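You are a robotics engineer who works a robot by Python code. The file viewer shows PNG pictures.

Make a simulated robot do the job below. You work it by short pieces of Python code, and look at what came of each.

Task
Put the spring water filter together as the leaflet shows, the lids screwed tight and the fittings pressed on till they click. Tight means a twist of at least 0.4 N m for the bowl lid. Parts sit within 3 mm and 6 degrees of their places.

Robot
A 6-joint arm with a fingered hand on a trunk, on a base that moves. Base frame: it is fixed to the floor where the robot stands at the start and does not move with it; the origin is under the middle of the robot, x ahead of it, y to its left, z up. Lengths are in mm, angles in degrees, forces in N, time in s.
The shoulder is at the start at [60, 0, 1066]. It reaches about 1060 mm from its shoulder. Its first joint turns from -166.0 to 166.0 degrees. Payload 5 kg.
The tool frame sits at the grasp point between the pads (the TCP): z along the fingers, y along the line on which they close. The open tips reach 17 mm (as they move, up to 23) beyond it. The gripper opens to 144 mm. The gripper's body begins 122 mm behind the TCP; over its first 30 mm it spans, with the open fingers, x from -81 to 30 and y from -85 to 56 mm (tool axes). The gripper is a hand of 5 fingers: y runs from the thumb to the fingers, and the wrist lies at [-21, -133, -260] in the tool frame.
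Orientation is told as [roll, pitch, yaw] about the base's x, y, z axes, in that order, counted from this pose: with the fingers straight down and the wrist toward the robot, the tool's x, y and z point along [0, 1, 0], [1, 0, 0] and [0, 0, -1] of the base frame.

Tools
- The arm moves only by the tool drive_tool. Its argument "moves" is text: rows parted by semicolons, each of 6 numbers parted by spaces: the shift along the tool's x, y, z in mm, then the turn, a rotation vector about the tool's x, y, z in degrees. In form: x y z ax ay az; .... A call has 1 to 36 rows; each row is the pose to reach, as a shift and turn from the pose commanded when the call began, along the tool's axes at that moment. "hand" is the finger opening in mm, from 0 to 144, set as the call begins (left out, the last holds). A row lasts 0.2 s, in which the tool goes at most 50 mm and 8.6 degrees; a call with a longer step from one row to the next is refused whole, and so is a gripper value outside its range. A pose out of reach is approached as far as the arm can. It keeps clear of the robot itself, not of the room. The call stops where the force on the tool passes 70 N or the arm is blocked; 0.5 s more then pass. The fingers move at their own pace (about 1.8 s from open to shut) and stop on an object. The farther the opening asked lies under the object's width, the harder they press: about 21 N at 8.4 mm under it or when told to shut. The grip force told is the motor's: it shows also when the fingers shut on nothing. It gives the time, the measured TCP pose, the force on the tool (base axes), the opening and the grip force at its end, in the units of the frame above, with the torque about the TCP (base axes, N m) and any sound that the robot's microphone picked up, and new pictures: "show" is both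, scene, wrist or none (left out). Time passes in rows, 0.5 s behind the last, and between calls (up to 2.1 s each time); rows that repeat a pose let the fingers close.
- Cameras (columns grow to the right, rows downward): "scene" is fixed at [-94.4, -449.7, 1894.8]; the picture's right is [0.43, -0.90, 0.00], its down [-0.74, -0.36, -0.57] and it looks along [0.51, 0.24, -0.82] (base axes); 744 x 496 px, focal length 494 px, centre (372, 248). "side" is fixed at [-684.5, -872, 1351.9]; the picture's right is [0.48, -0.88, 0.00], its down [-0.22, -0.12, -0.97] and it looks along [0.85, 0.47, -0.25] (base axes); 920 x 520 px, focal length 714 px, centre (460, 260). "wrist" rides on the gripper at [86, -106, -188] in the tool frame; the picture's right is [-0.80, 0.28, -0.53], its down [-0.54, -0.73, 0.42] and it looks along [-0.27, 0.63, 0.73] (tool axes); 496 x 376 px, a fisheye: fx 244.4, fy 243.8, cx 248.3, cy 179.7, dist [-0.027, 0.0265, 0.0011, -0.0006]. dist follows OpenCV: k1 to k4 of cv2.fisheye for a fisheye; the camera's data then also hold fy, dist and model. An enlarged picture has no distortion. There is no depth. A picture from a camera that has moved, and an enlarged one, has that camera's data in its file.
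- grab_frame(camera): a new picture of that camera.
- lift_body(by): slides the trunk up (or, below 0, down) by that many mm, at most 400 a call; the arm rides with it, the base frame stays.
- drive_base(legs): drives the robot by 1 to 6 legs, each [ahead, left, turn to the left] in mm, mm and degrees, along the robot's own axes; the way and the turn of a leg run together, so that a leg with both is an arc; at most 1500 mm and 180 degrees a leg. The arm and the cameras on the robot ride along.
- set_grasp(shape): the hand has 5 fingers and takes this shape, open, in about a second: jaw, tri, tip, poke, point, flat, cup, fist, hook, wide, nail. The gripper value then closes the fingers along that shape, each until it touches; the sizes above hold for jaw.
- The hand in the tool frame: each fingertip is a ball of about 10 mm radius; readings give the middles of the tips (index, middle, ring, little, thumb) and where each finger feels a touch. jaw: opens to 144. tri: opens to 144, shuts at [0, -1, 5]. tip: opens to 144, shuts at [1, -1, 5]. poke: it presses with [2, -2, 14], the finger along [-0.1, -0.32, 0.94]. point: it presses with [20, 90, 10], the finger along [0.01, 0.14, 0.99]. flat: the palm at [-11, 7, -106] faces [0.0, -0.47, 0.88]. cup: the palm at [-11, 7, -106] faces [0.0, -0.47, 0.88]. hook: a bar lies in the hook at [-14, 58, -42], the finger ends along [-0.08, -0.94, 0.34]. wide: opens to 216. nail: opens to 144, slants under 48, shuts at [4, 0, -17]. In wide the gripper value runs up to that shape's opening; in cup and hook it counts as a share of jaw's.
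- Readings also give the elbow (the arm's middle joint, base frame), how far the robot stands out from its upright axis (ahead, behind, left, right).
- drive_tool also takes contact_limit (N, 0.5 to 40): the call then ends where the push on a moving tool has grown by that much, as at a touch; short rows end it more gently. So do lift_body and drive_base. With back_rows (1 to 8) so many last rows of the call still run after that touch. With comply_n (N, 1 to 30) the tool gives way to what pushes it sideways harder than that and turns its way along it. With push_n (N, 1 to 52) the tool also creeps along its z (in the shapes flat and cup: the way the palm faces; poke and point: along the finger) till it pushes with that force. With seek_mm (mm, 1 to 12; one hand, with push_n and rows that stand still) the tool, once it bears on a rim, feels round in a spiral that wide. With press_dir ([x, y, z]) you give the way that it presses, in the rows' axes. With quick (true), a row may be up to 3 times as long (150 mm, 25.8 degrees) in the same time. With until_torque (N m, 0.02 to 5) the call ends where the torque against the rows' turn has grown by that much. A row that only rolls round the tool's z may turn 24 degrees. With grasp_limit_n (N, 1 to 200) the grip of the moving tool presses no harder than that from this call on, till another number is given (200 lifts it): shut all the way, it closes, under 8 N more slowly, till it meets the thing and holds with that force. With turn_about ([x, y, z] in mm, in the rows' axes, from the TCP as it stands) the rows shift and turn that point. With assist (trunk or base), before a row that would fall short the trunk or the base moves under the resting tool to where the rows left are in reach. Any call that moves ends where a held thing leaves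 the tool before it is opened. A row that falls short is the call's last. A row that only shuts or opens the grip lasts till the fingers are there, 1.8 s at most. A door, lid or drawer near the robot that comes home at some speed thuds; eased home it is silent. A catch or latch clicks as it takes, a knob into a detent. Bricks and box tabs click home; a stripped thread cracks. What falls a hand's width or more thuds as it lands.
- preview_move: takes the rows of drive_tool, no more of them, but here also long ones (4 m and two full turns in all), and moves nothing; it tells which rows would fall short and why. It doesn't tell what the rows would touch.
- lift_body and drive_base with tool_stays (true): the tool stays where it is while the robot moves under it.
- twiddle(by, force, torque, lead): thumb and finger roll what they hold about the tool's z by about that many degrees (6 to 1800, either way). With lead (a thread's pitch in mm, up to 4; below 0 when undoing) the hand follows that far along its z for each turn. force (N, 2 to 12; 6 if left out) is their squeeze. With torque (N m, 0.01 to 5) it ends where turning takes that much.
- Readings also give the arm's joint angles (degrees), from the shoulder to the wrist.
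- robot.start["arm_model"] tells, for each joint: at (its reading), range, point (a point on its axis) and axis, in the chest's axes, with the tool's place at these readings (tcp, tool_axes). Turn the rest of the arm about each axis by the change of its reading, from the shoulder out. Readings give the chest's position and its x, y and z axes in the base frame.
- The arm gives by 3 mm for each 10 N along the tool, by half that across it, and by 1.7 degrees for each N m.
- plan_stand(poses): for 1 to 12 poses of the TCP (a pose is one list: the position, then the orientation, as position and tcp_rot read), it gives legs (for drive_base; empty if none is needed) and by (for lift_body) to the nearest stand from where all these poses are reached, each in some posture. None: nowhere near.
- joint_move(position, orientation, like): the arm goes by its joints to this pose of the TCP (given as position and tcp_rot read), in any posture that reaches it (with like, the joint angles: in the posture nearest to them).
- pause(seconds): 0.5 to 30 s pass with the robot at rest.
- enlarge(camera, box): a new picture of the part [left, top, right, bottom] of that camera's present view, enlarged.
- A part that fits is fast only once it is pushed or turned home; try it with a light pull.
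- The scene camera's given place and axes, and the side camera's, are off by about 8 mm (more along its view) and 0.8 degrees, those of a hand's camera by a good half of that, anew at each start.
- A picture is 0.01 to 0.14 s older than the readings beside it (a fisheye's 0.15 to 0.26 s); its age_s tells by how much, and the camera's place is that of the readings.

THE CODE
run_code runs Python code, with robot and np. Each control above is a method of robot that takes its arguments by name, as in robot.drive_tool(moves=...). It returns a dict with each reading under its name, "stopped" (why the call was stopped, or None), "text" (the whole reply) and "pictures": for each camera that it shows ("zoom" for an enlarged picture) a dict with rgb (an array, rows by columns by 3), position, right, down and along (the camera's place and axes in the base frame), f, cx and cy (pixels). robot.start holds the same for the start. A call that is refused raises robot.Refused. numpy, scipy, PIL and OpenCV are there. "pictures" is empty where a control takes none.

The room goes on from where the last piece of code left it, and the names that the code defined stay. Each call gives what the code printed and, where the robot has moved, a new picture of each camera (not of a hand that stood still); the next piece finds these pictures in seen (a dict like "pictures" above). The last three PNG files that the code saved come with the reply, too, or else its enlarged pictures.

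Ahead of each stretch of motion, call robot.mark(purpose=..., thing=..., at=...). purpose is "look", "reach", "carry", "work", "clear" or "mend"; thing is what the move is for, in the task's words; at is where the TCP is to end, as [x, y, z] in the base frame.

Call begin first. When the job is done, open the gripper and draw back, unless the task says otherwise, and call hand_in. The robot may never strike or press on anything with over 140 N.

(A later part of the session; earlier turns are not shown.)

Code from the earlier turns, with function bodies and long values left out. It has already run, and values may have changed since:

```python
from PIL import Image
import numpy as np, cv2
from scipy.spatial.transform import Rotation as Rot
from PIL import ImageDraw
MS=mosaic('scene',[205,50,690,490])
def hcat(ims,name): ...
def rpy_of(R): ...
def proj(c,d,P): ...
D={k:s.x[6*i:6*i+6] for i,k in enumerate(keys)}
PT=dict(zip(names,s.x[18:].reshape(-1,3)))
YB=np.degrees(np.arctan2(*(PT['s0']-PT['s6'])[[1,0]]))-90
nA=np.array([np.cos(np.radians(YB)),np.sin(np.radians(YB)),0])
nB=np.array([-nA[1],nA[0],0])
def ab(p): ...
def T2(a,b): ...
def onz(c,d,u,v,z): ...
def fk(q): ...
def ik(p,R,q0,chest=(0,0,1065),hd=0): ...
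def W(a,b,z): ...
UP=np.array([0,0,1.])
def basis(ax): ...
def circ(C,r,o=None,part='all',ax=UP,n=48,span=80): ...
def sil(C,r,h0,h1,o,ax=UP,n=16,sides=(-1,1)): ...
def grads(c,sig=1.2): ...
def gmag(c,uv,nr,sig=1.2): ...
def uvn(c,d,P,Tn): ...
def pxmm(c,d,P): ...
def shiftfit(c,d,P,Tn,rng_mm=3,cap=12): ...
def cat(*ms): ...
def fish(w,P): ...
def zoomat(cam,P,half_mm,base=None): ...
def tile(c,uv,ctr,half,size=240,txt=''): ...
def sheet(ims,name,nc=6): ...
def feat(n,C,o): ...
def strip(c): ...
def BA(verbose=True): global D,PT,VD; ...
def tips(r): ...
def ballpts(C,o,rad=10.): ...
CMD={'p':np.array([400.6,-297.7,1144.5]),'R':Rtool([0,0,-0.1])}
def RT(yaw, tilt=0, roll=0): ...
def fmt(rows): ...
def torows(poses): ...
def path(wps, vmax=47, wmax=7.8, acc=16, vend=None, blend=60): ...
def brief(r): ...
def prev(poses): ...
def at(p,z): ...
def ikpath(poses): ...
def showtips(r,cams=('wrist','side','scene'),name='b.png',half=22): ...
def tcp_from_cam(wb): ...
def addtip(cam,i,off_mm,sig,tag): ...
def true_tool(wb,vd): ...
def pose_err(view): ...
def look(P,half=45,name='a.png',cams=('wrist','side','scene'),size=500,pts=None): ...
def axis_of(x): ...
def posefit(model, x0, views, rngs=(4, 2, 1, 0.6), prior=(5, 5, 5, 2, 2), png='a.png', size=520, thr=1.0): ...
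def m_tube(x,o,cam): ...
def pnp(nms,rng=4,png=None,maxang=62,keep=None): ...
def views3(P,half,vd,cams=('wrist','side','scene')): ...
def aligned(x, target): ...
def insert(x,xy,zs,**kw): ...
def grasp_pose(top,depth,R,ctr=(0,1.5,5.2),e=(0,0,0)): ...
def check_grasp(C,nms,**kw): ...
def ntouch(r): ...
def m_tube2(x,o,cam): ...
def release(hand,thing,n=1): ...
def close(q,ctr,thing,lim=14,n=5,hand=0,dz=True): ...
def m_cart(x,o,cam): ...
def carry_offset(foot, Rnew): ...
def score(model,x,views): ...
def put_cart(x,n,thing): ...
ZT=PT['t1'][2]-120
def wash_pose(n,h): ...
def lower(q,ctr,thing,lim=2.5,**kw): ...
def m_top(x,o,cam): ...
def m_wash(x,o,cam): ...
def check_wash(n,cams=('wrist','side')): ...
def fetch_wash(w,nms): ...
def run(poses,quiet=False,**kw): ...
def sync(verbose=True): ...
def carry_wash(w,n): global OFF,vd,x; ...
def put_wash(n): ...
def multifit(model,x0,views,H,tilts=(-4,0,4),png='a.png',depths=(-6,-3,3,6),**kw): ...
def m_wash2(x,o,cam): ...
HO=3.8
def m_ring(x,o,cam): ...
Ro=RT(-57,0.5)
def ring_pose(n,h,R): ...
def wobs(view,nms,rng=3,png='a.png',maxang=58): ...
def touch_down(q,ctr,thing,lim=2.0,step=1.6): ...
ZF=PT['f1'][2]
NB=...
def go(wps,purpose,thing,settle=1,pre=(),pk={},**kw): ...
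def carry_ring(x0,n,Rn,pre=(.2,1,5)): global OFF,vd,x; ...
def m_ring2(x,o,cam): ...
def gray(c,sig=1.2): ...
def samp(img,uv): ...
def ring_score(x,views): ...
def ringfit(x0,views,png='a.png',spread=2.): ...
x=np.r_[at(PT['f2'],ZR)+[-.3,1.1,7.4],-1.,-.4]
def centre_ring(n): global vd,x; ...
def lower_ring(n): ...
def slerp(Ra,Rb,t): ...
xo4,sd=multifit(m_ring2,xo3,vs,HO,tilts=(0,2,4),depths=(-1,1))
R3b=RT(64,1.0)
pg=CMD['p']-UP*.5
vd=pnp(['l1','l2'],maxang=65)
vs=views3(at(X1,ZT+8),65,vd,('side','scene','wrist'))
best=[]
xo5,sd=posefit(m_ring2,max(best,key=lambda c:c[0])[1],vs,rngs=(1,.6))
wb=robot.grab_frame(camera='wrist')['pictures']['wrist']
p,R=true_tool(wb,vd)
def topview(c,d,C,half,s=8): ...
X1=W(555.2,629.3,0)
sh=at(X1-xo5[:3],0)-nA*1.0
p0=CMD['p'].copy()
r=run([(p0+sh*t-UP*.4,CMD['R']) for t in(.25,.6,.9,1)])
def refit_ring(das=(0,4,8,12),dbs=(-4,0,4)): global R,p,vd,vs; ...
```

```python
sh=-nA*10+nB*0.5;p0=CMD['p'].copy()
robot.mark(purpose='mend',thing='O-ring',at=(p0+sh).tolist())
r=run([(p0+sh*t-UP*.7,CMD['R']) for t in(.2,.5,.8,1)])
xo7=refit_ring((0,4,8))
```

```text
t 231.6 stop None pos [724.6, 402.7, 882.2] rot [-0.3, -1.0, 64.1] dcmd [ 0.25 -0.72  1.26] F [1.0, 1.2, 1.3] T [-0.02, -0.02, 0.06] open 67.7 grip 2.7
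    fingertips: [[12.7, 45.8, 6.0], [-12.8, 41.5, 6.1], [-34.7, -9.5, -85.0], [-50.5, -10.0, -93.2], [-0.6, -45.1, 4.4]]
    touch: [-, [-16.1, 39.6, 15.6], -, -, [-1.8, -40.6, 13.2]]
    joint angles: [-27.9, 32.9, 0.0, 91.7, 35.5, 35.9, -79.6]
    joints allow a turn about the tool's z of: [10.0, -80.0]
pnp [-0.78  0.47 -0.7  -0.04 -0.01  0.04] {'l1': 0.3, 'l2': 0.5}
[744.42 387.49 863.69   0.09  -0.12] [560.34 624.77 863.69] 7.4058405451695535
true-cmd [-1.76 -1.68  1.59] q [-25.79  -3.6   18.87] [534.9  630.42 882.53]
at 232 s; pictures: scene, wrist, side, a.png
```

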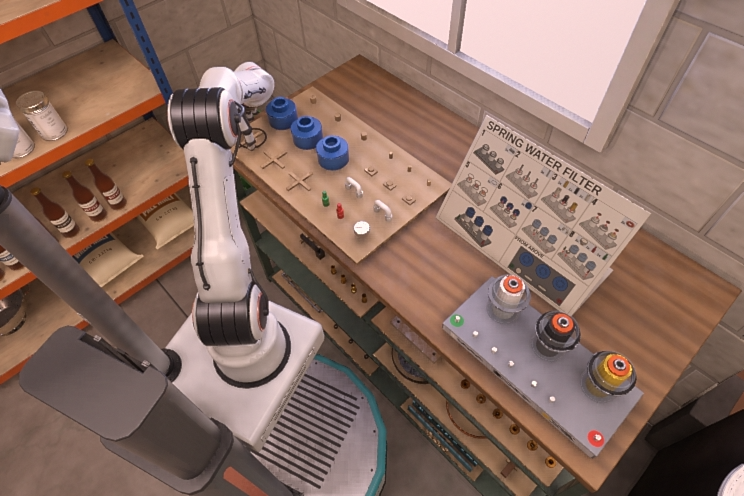

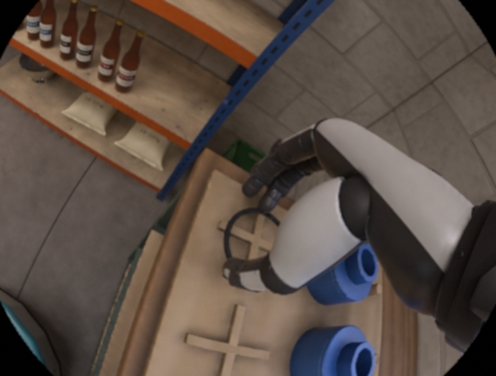

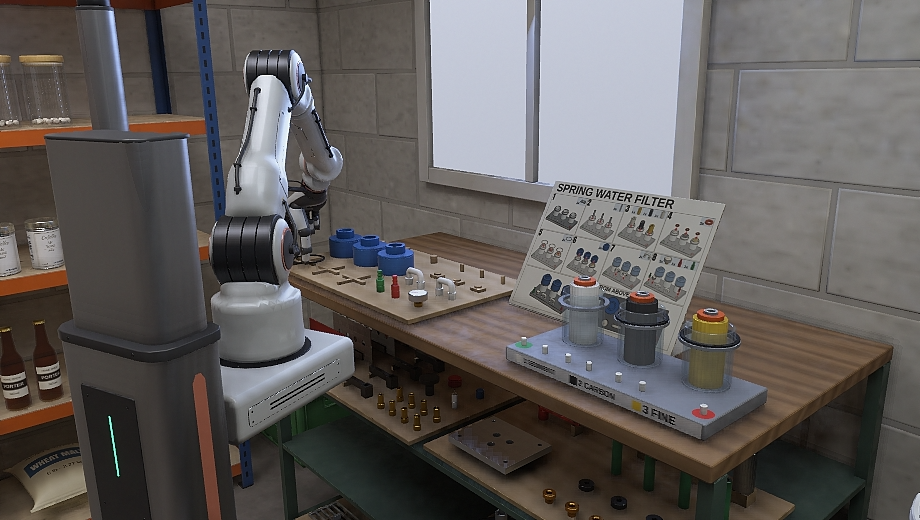

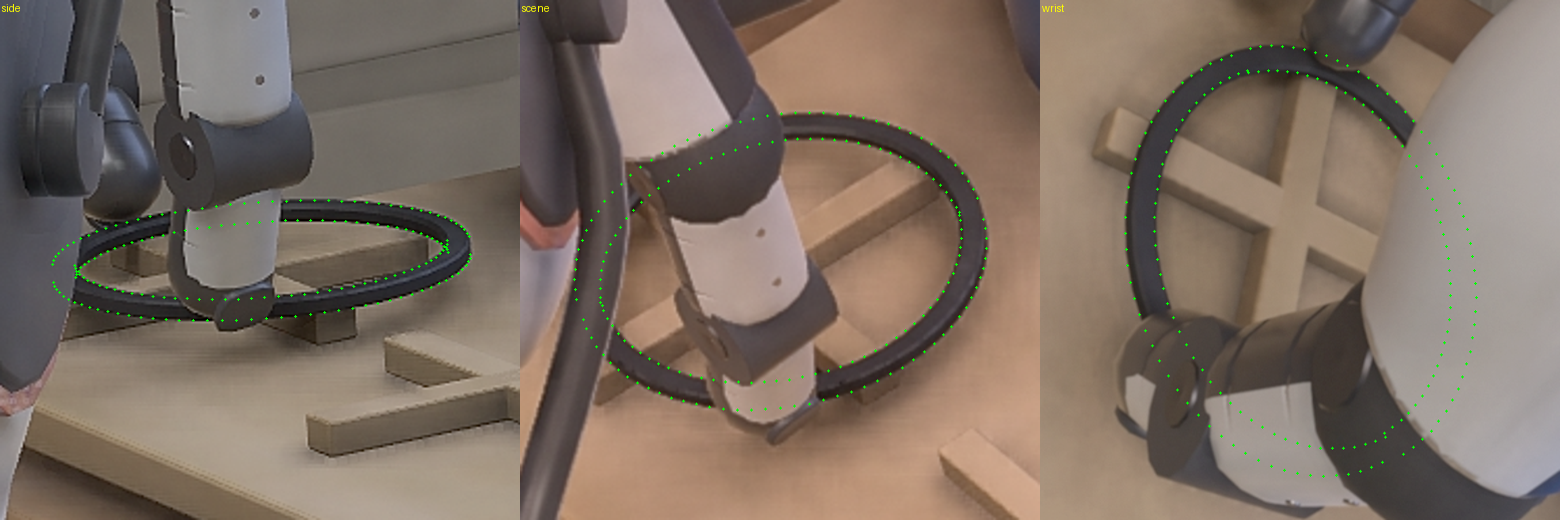

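```python
R4=RT(27,.6);p0=CMD['p'].copy();Ra=CMD['R'].copy();tg=at(xo7,ZT+26)+np.array([1.2,1.2,0])
ps=[(p0+UP*8,Ra)]+[(at(p0+(tg-p0)*t,p0[2]+dz),slerp(Ra,R4,t)) for t,dz in[(.1,11),(.3,11),(.5,11),(.7,10),(.9,8),(1,5)]]+[(tg,R4)]*2
robot.mark(purpose='mend',thing='O-ring',at=tg.tolist())
r=run(ps,hand=101)
xo8=refit_ring((2,5,8),(-6,-3))
```

```text
t 233.8 stop None pos [746.2, 388.7, 881.8] rot [0.1, -0.7, 27.1] dcmd [ 0.58  0.01 -0.48] F [0.8, 0.3, 0.9] T [0.02, -0.02, 0.02] open 100.6 grip 0.1
    fingertips: [[12.3, 59.7, 5.9], [-13.3, 60.1, 5.9], [-34.6, -10.3, -78.7], [-51.4, -12.2, -88.4], [0.5, -61.7, 3.8]]
    joint angles: [-33.6, 29.6, 0.0, 96.9, -18.7, 18.9, 13.7]
    joints allow a turn about the tool's z of: [0.0, 0.0]
pnp [-0.1   0.84 -0.35 -0.06  0.01  0.03] {'l2': 2.5}
[746.17 386.45 863.47   0.25   0.11] [562.34 624.41 863.47] 7.188465257113194
true-cmd [ 0.08 -1.07  0.47] q [-1.25 -0.37 19.27] [561.49 625.34 882.75]
at 234 s; pictures: scene, wrist, side, a.png
```

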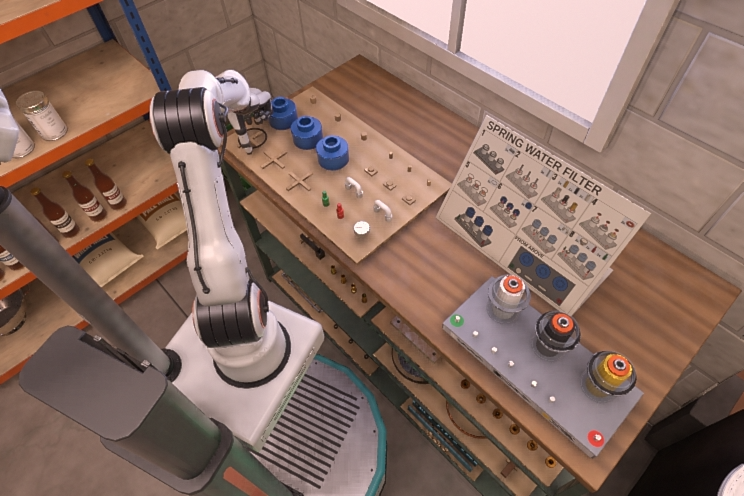

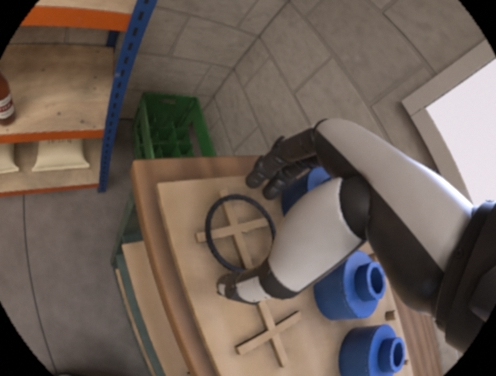

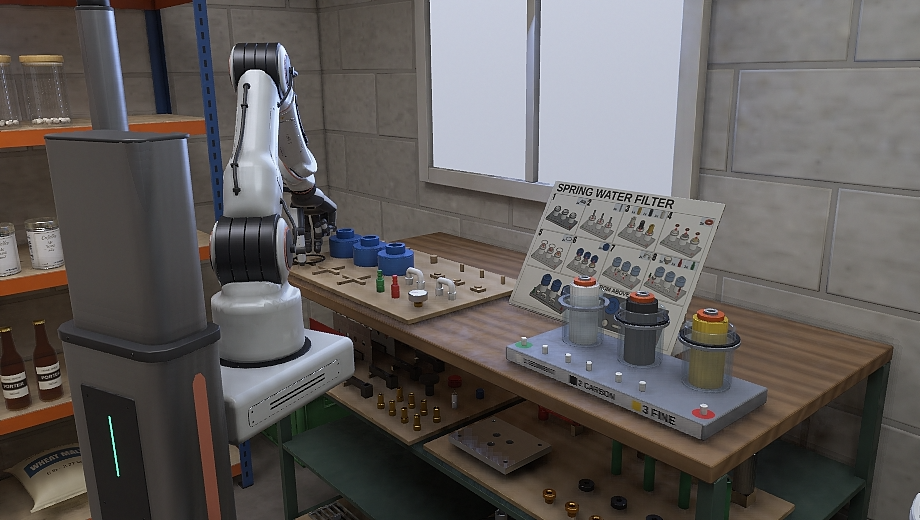

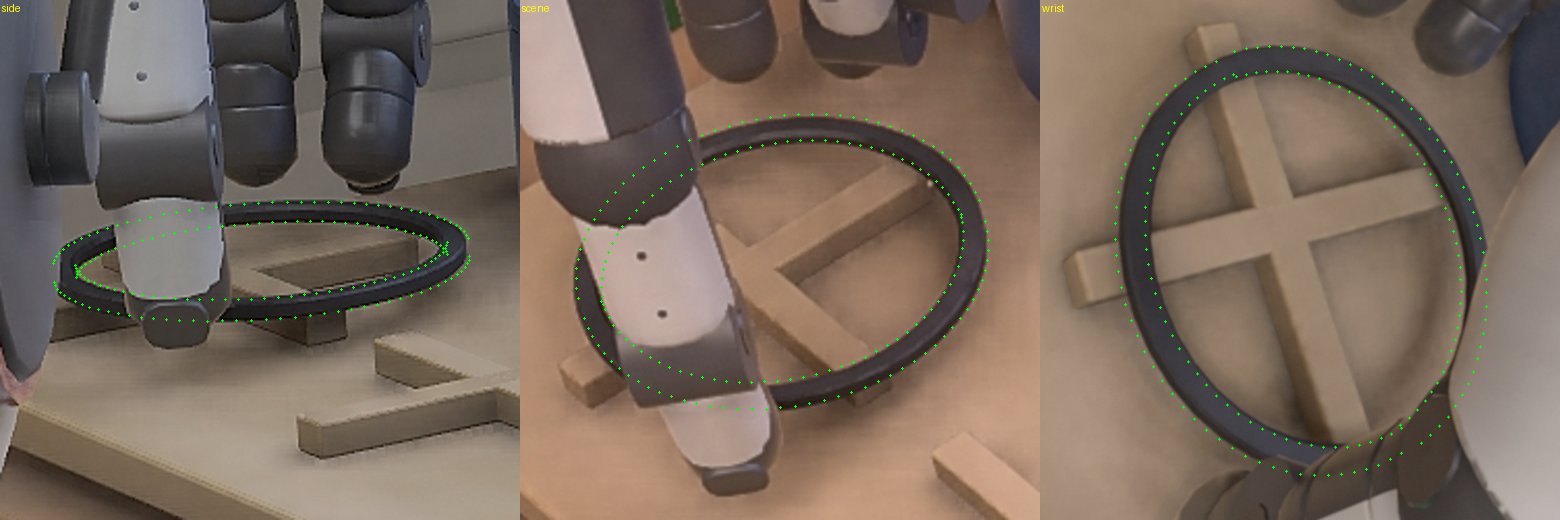

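```python
import inspect
bias=(-7.1*nA+4.9*nB);bias=bias/np.linalg.norm(bias)*0.8
q=np.array([-1.25,-0.37,15.5])+CMD['R'].T@bias
r=touch_down(q,(.3,.3,4.8),'O-ring')
r=run([(CMD['p'],CMD['R'])]*2,hand=0,grasp_limit_n=5)
look(xo8[:3],60,'a.png')
```

```text
t 235.4 stop stopped in row 6: the force on the tool changed by as much as was asked; the commanded pose now lies on the row's line, as far along as the tool got pos [746.1, 387.2, 872.9] rot [0.1, -0.7, 27.1] dcmd [0. 0. 0.] F [-0.4, 0.7, 1.7] T [-0.03, 0.05, 0.02] open 100.6 grip 0.1
    fingertips: [[12.3, 59.7, 5.9], [-13.3, 60.1, 5.9], [-34.6, -10.3, -78.7], [-51.4, -12.2, -88.4], [0.5, -61.7, 3.8]]
    touch: [-, -, -, -, [5.0, -69.2, 17.0]]
    joint angles: [-33.5, 30.4, 0.0, 97.0, -19.0, 17.9, 14.6]
    joints allow a turn about the tool's z of: [0.0, 0.0]
    stopped in row 6: the force on the tool changed by as much as was asked; the commanded pose now lies on the row's line, as far along as the tool got
sync dp [-0.17  1.15  0.12] dR [-0.02 -0.1   0.05]
t 236.3 stop None pos [745.8, 387.5, 873.2] rot [0.1, -0.6, 27.1] dcmd [-0.13 -0.85  0.18] F [0.1, -0.4, 1.9] T [0.0, 0.03, -0.01] open 83.6 grip 1.6
    mean force: [-0.22, -0.09, 1.44]
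    fingertips: [[13.4, 51.3, 5.6], [-12.7, 50.3, 5.8], [-34.6, -10.3, -78.7], [-51.4, -12.2, -88.4], [0.2, -55.0, 3.9]]
    touch: [[10.9, 42.1, 5.7], [-11.3, 42.6, 8.0], -, -, [3.0, -51.5, 9.6]]
    joint angles: [-33.6, 30.4, 0.0, 96.9, -19.0, 18.0, 14.5]
    joints allow a turn about the tool's z of: [0.0, 0.0]
at 236 s; pictures: scene, wrist, side, a.png
```

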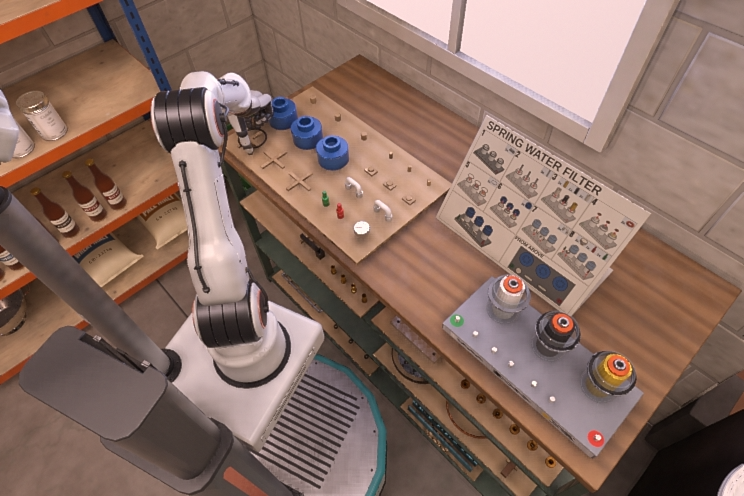

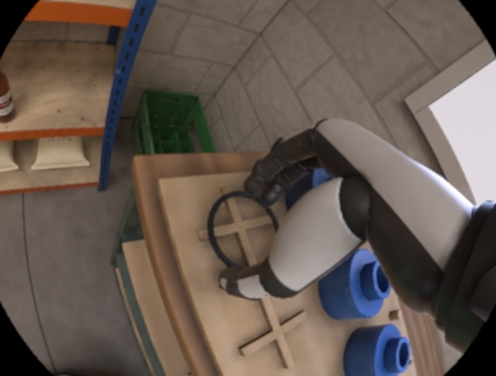

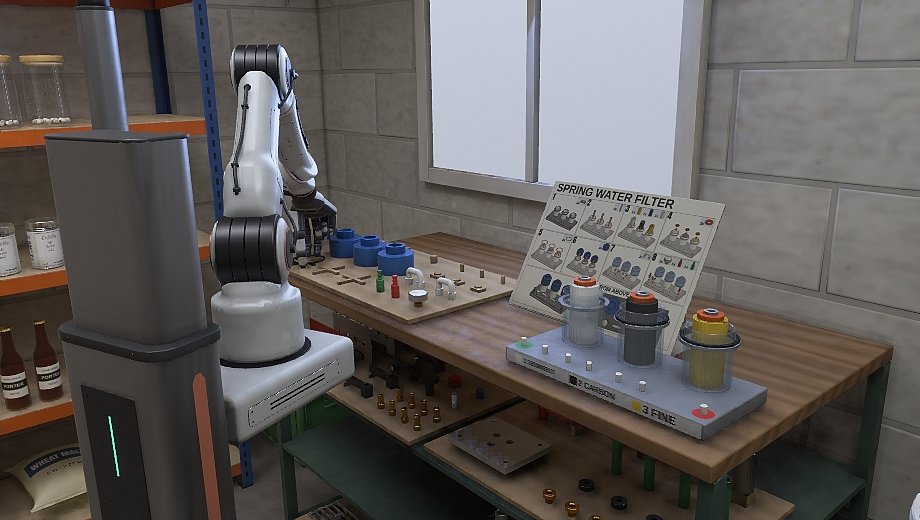

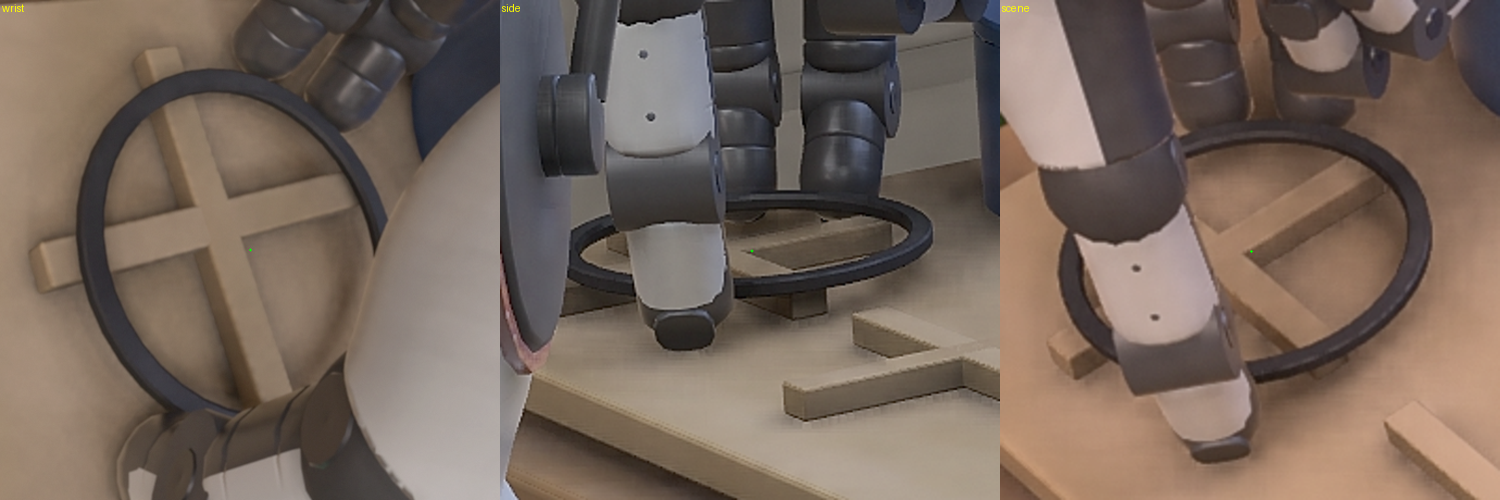

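```python
robot.mark(purpose='carry',thing='O-ring',at=at(PT['f1'],ZF+11).tolist())
p0=CMD['p'].copy()
r=run([(p0+UP*h,CMD['R']) for h in (0.1,.3,1.2,4,9,14)])
look(xo8[:3]+UP*14,60,'a.png')
```

```text
t 237.9 stop None pos [745.4, 388.7, 887.6] rot [0.1, -0.7, 27.2] dcmd [-0.53  0.35  0.58] F [0.2, -0.9, 0.0] T [0.03, -0.01, 0.03] open 82.6 grip 4.7
    fingertips: [[13.4, 51.3, 5.6], [-12.2, 50.1, 4.8], [-35.8, -8.3, -90.0], [-51.5, -8.3, -97.4], [-0.2, -53.6, 3.8]]
    touch: [[11.8, 41.8, 5.6], [-10.1, 42.6, 5.2], -, -, [2.3, -44.9, 5.3]]
    joint angles: [-33.5, 29.3, 0.0, 96.6, -18.4, 19.5, 13.1]
    joints allow a turn about the tool's z of: [0.0, 0.0]
at 238 s; pictures: scene, wrist, side, a.png
```

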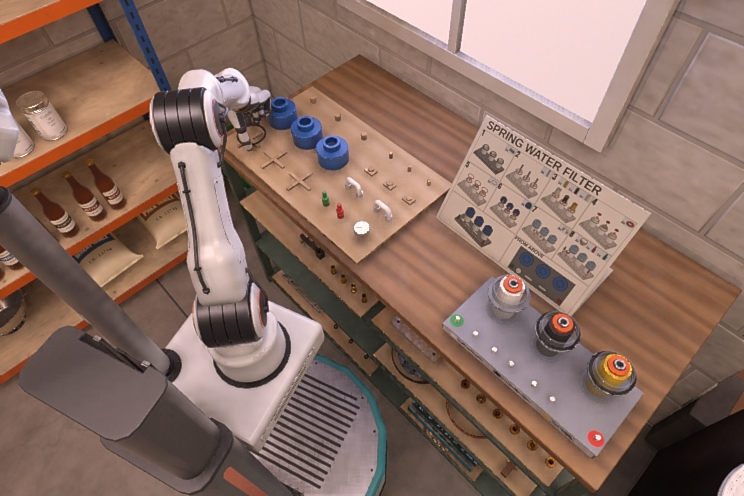

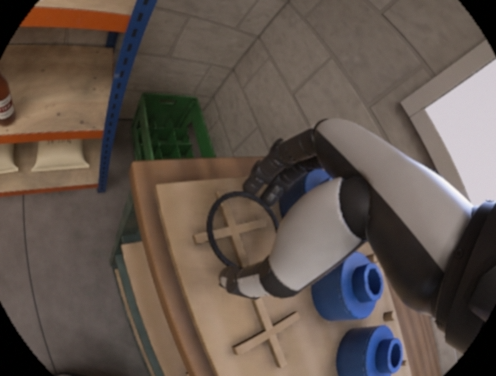

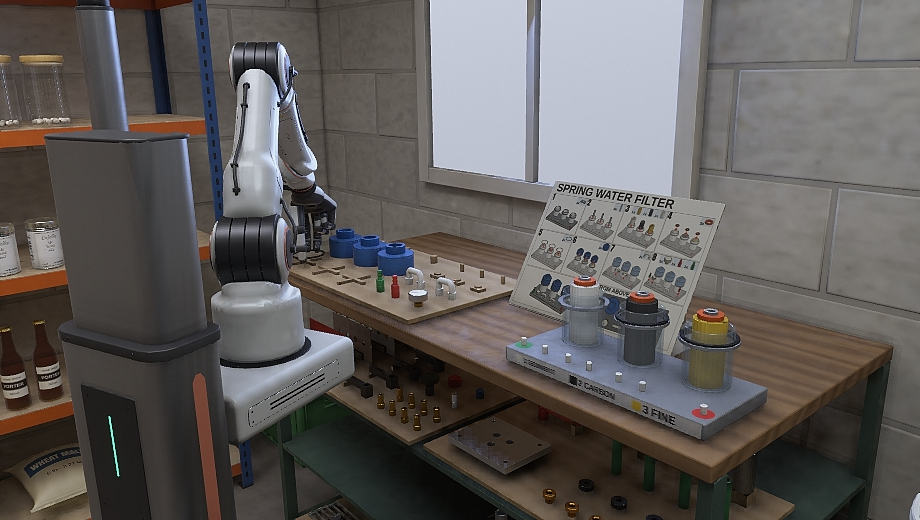

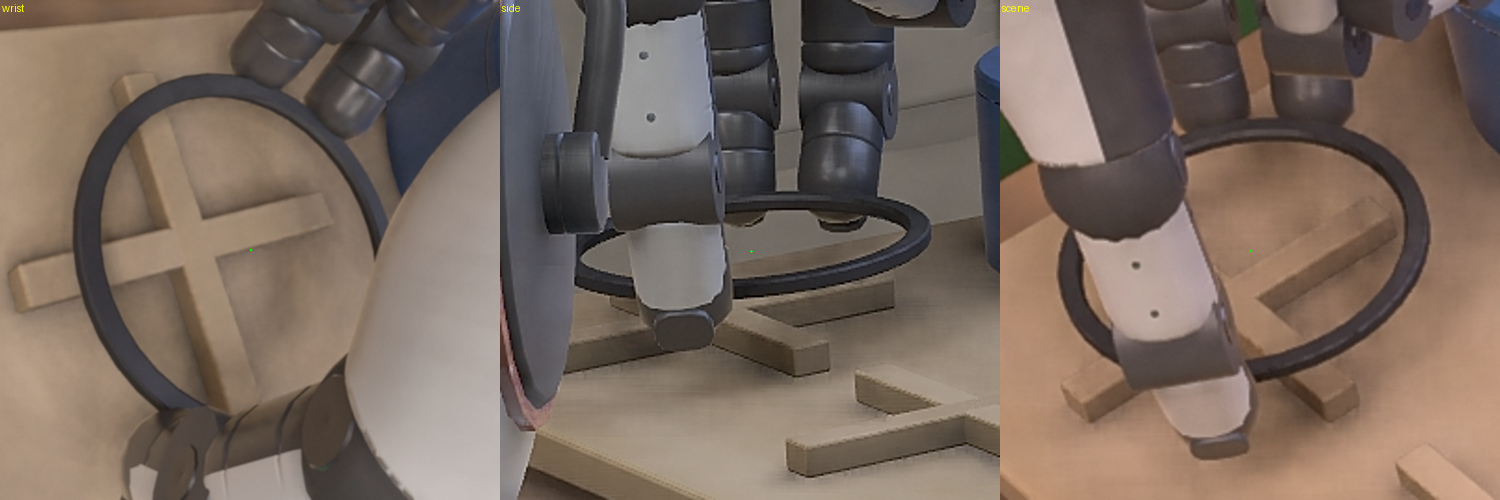

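```python
print(Ro, rpy_of(Ro))
carry_ring(np.r_[CMD['p']-UP*8,0,0],'f1',Ro,pre=())
```

```text
[[ 0.84  0.54  0.  ]
 [ 0.54 -0.84 -0.01]
 [ 0.    0.01 -1.  ]] [ -0.   -0.5 -57. ]
t 243.9 stop None pos [500.8, -469.2, 983.0] rot [0.1, -0.7, -57.0] dcmd [-0.08 -0.63  1.12] F [-0.6, -0.1, -0.2] T [0.04, 0.0, -0.03] open 82.3 grip 5.1
    fingertips: [[13.4, 51.3, 5.6], [-12.2, 50.1, 4.8], [-35.8, -8.3, -90.0], [-51.5, -8.3, -97.4], [1.2, -54.3, 4.0]]
    touch: [[11.7, 41.9, 6.0], [-9.5, 41.9, 4.9], -, -, [1.6, -44.8, 4.6]]
    joint angles: [55.9, 3.7, 0.0, 116.8, -7.9, 25.2, -4.1]
    joints allow a turn about the tool's z of: [0.0, 0.0]
pnp [ 0.94  0.85  0.3  -0.04  0.06 -0.05] {'f1': 0.7, 'dg': 0.5, 'dr': 0.5, 's0': 1.0, 's1': 0.7, 's2': 0.6, 's3': 2.9, 's4': 2.8, 's5': 1.0}
score 3.99
[ 500.   -469.12  973.64   -0.99    0.17] [0.05 0.04 0.03 0.05 0.05] ring - rim [-2.38 -1.06  8.76]
at 244 s; pictures: scene, wrist, side, a.png
```

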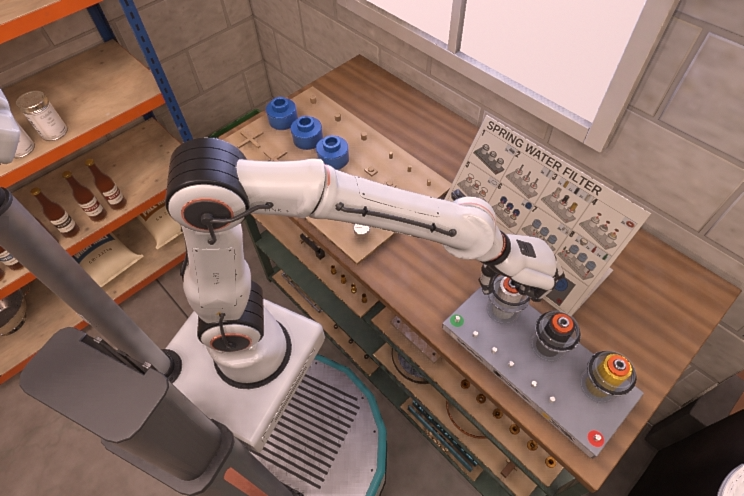

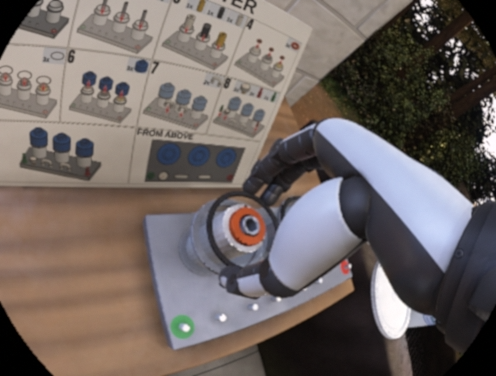

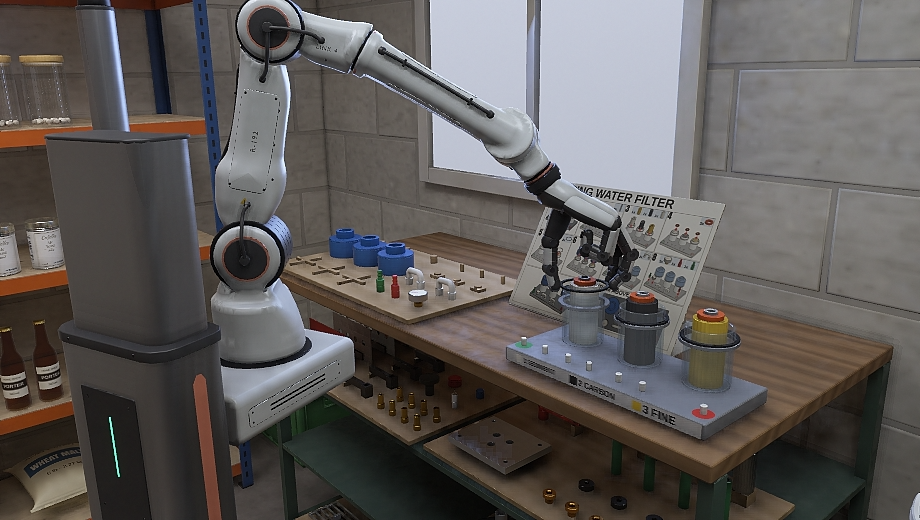

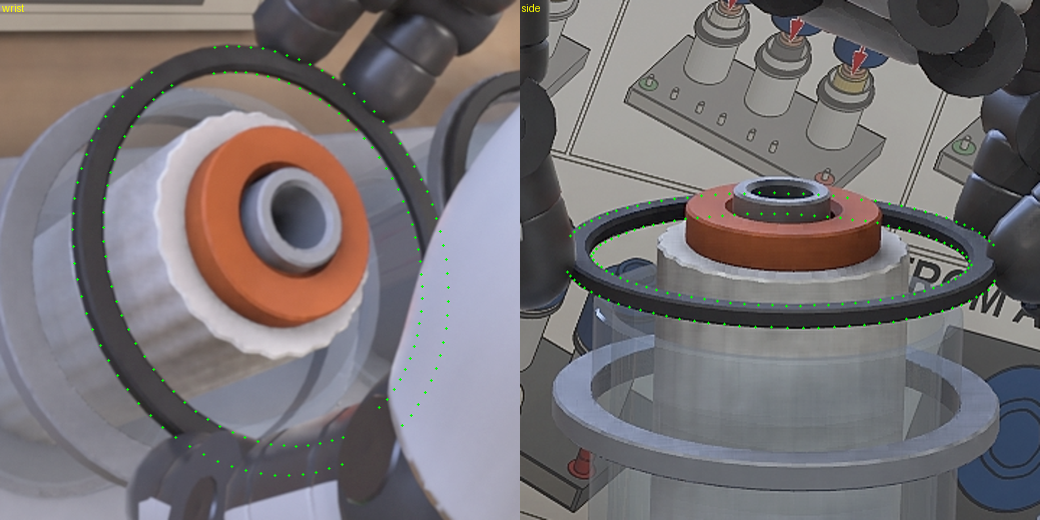

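```python
centre_ring('f1')
```

```text
pnp [ 0.17 -0.63 -0.21  0.02  0.01 -0.  ] {'f1': 3.0, 'dg': 0.2, 'dr': 0.6, 's0': 1.4, 's1': 0.9, 's2': 0.4, 's3': 2.5, 's4': 1.3, 's5': 1.0}
score 3.59
[ 502.99 -466.97  967.52   -0.18    0.09] ring - rim [0.61 1.09 2.64]
at 245 s; pictures: scene, wrist, side, a.png, b.png
```

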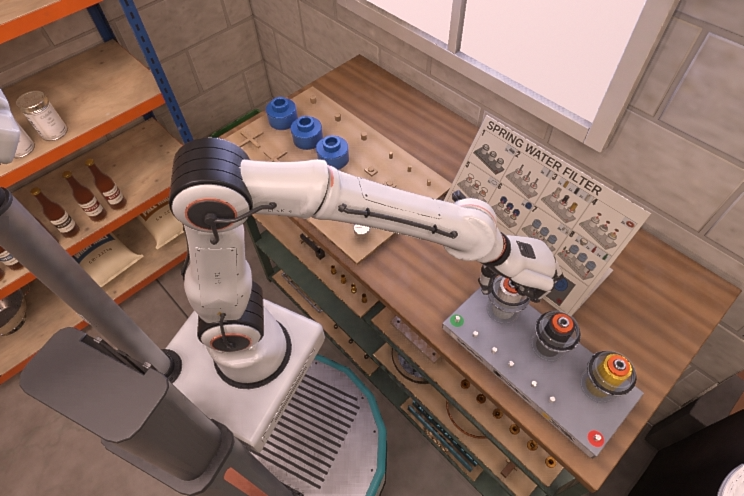

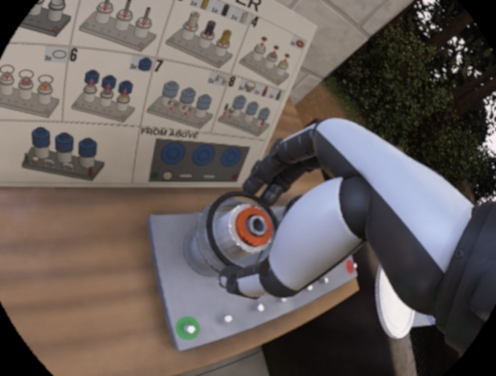

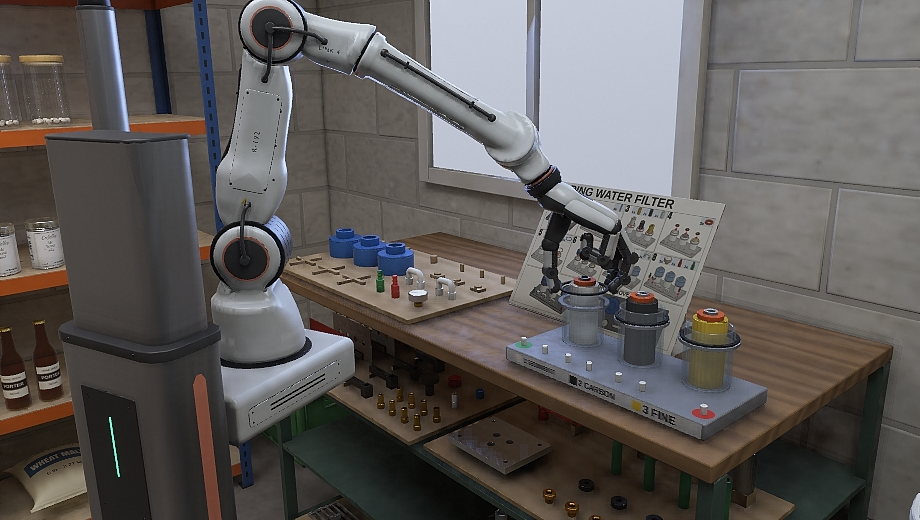

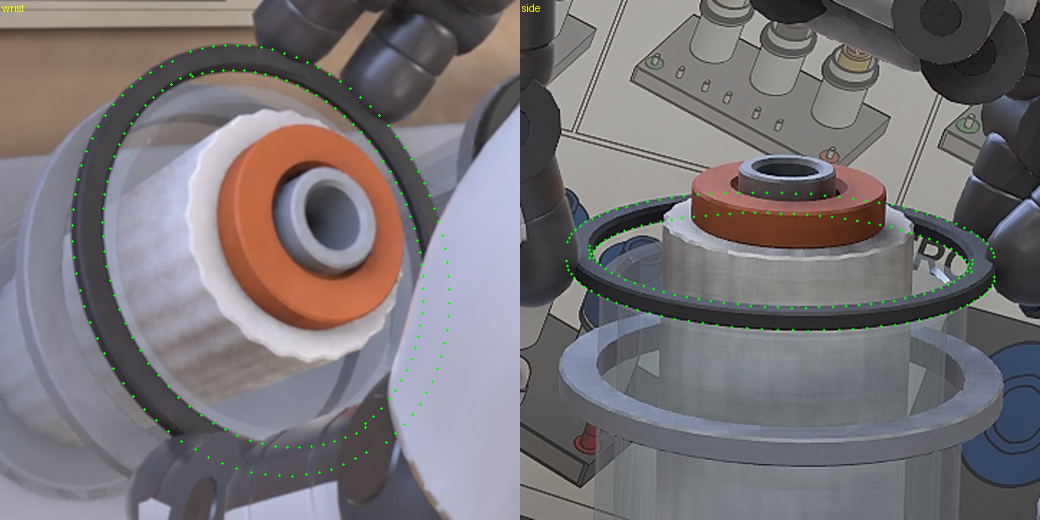

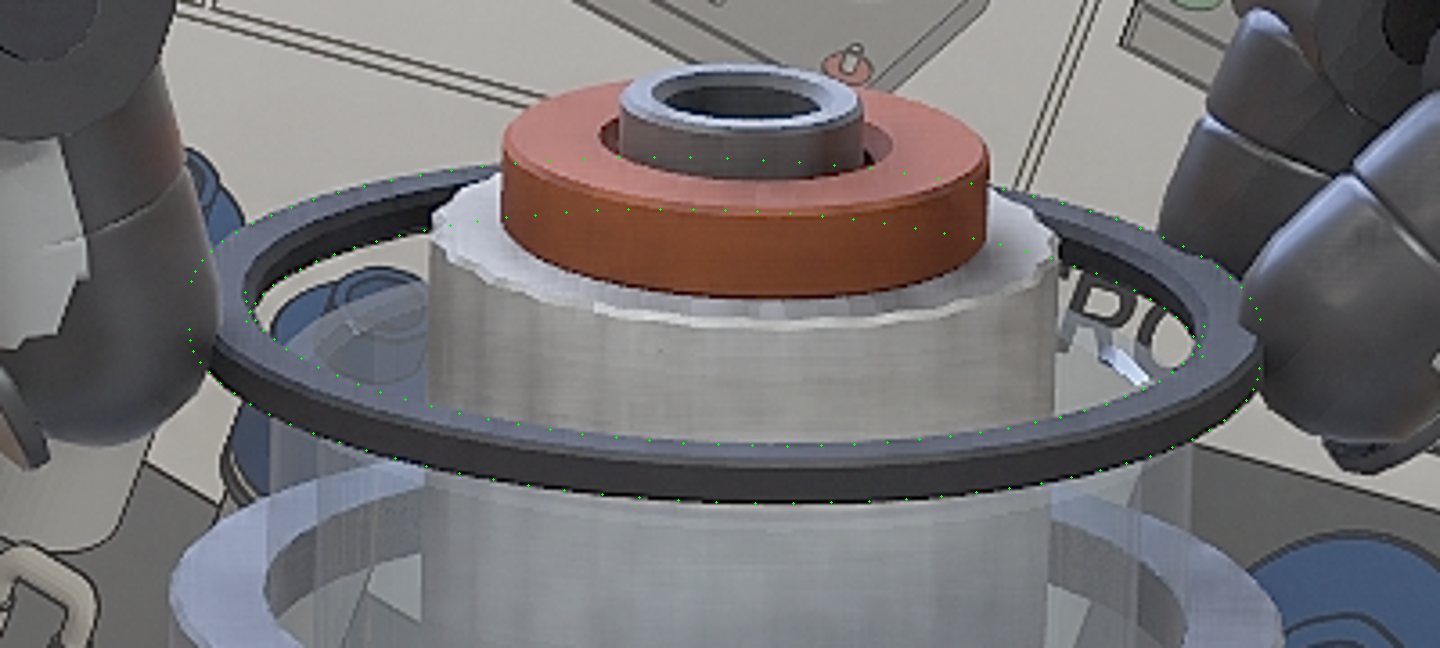

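```python
x[:2]=PT['f1'][:2]+(x[:2]-PT['f1'][:2])*0.7
lower_ring('f1')
```

```text
t 247.0 stop None pos [502.1, -468.3, 956.6] rot [0.5, -0.3, -56.9] dcmd [-0.7   0.12 -0.36] F [0.7, -0.5, 1.5] T [-0.02, -0.02, -0.01] open 81.9 grip 5.1
    fingertips: [[13.4, 51.3, 5.6], [-12.2, 50.1, 4.8], [-36.4, -7.8, -90.9], [-51.5, -8.3, -97.4], [0.1, -53.6, 3.9]]
    touch: [[11.2, 42.9, 7.3], [-10.1, 43.3, 5.8], -, -, [1.4, -44.6, 5.3]]
    joint angles: [56.0, 5.9, 0.0, 118.1, -5.6, 21.6, -4.3]
    joints allow a turn about the tool's z of: [0.0, 0.0]
foot z now ~ 946.3203085032571 target 948.0433026556296
at 247 s; pictures: scene, wrist, side, b.png
```

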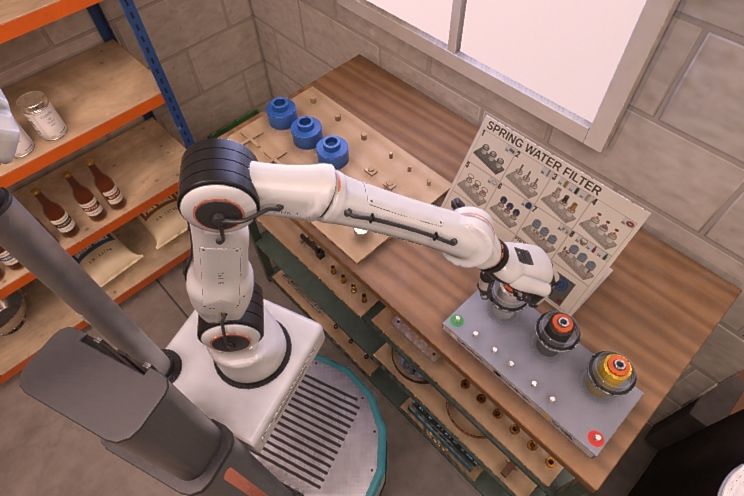

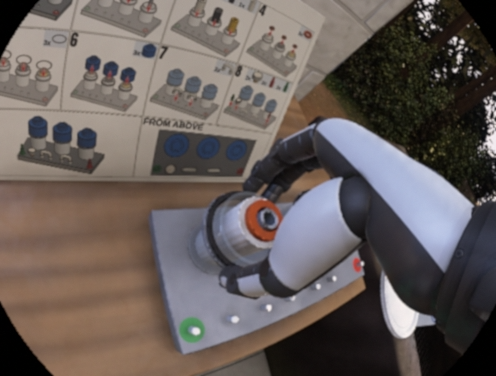

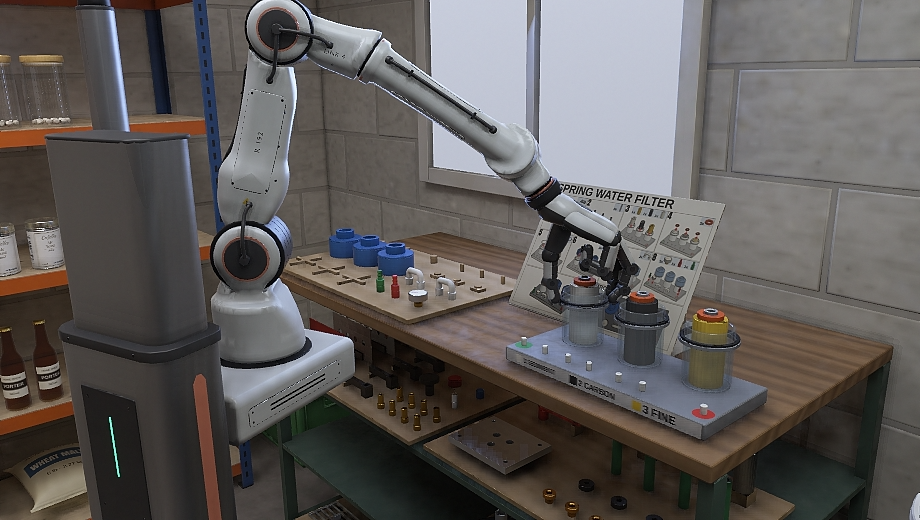

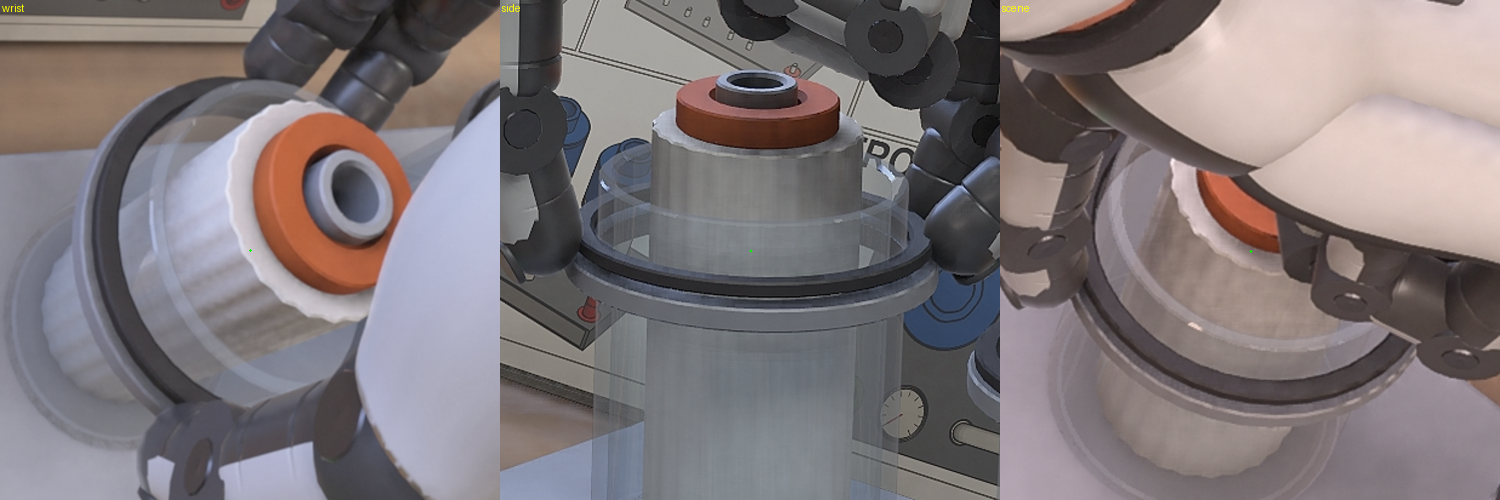

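```python
release(98,'O-ring')
for j in robot.start['arm_model']['joints'] if isinstance(robot.start['arm_model'],dict) and 'joints' in robot.start['arm_model'] else [robot.start['arm_model']]: print(j)
print({k:np.round(PT[k],1).tolist() for k in PT})
print(NB)
look(PT['l3']-UP*30,70,'a.png',cams=('side','scene'),size=700)
look(PT['f1'],62,'b.png')
```

```text
released t 248.5 open 98.5 touch None F [0.4, 0.2, 0.0]
{'at': [71.79, -19.63, 0.0, 116.19, 10.77, 87.83, -104.9], 'range': [[-164.0, 164.0], [-84.0, 118.0], [0.0, 0.0], [2.0, 147.0], [-164.0, 164.0], [-164.0, 164.0], [-172.0, 172.0]], 'point': [[60.1, 0.1, -171.4], [60.1, 0.1, 0.2], [48.9, 34.0, 100.2], [34.5, 78.1, 346.5], [76.6, -50.1, 370.5], [163.3, -313.3, 338.6], [205.4, -313.4, 282.7]], 'axis': [[-0.0001, -0.0001, -1.0], [0.9499, 0.3126, -0.0001], [0.0, 0.0, 0.0], [0.9499, 0.3126, -0.0001], [0.3105, -0.9437, -0.1141], [0.9692, -0.2236, 0.1036], [0.6014, -0.0007, -0.799]], 'slides': [False, False, False, False, False, False, False], 'tcp': [296.5, -292.2, 78.4], 'tool_axes': [[0.001, 1.0, -0.0001], [1.0, -0.001, -0.0006], [-0.0006, -0.0001, -1.0]]}
{'cb': [975.4, 306.7, 963.6], 'cw': [891.4, 82.7, 963.6], 'cy': [933.5, 194.7, 963.6], 'dg': [430.9, -382.8, 869.9], 'dr': [304.7, -719.4, 870.0], 'f1': [502.4, -468.1, 945.5], 'f2': [458.5, -585.0, 945.6], 'f3': [414.8, -701.9, 945.6], 'ga': [567.2, -72.4, 886.0], 'gr': [617.7, 63.0, 906.2], 'l1': [860.3, 349.5, 925.6], 'l2': [818.2, 235.4, 925.6], 'l3': [776.6, 125.9, 925.6], 'o2': [699.8, 282.3, 867.6], 'o3': [659.3, 167.8, 867.6], 're': [596.8, 7.0, 906.2], 's0': [431.0, -382.9, 884.0], 's1': [412.6, -431.4, 884.1], 's2': [394.1, -481.0, 884.1], 's3': [378.3, -523.0, 884.0], 's4': [357.3, -579.2, 884.0], 's5': [341.6, -621.3, 884.0], 's6': [304.8, -719.4, 884.0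], 't1': [851.0, -24.7, 976.3], 't2': [824.8, -94.7, 976.2], 't3': [798.5, -164.7, 976.2], 'w1': [776.4, 3.2, 871.9], 'w2': [750.1, -66.8, 871.9], 'w3': [723.8, -136.8, 871.9]}
{'f3': ['f1', 'f2', 'dr', 's2', 's3', 's4', 's5', 's6'], 'f2': ['f1', 'dg', 'dr', 's0', 's1', 's2', 's3', 's4', 's5'], 'f1': ['f1', 'dg', 'dr', 's0', 's1', 's2', 's3', 's4', 's5']}
at 249 s; pictures: scene, wrist, side, a.png, b.png
```

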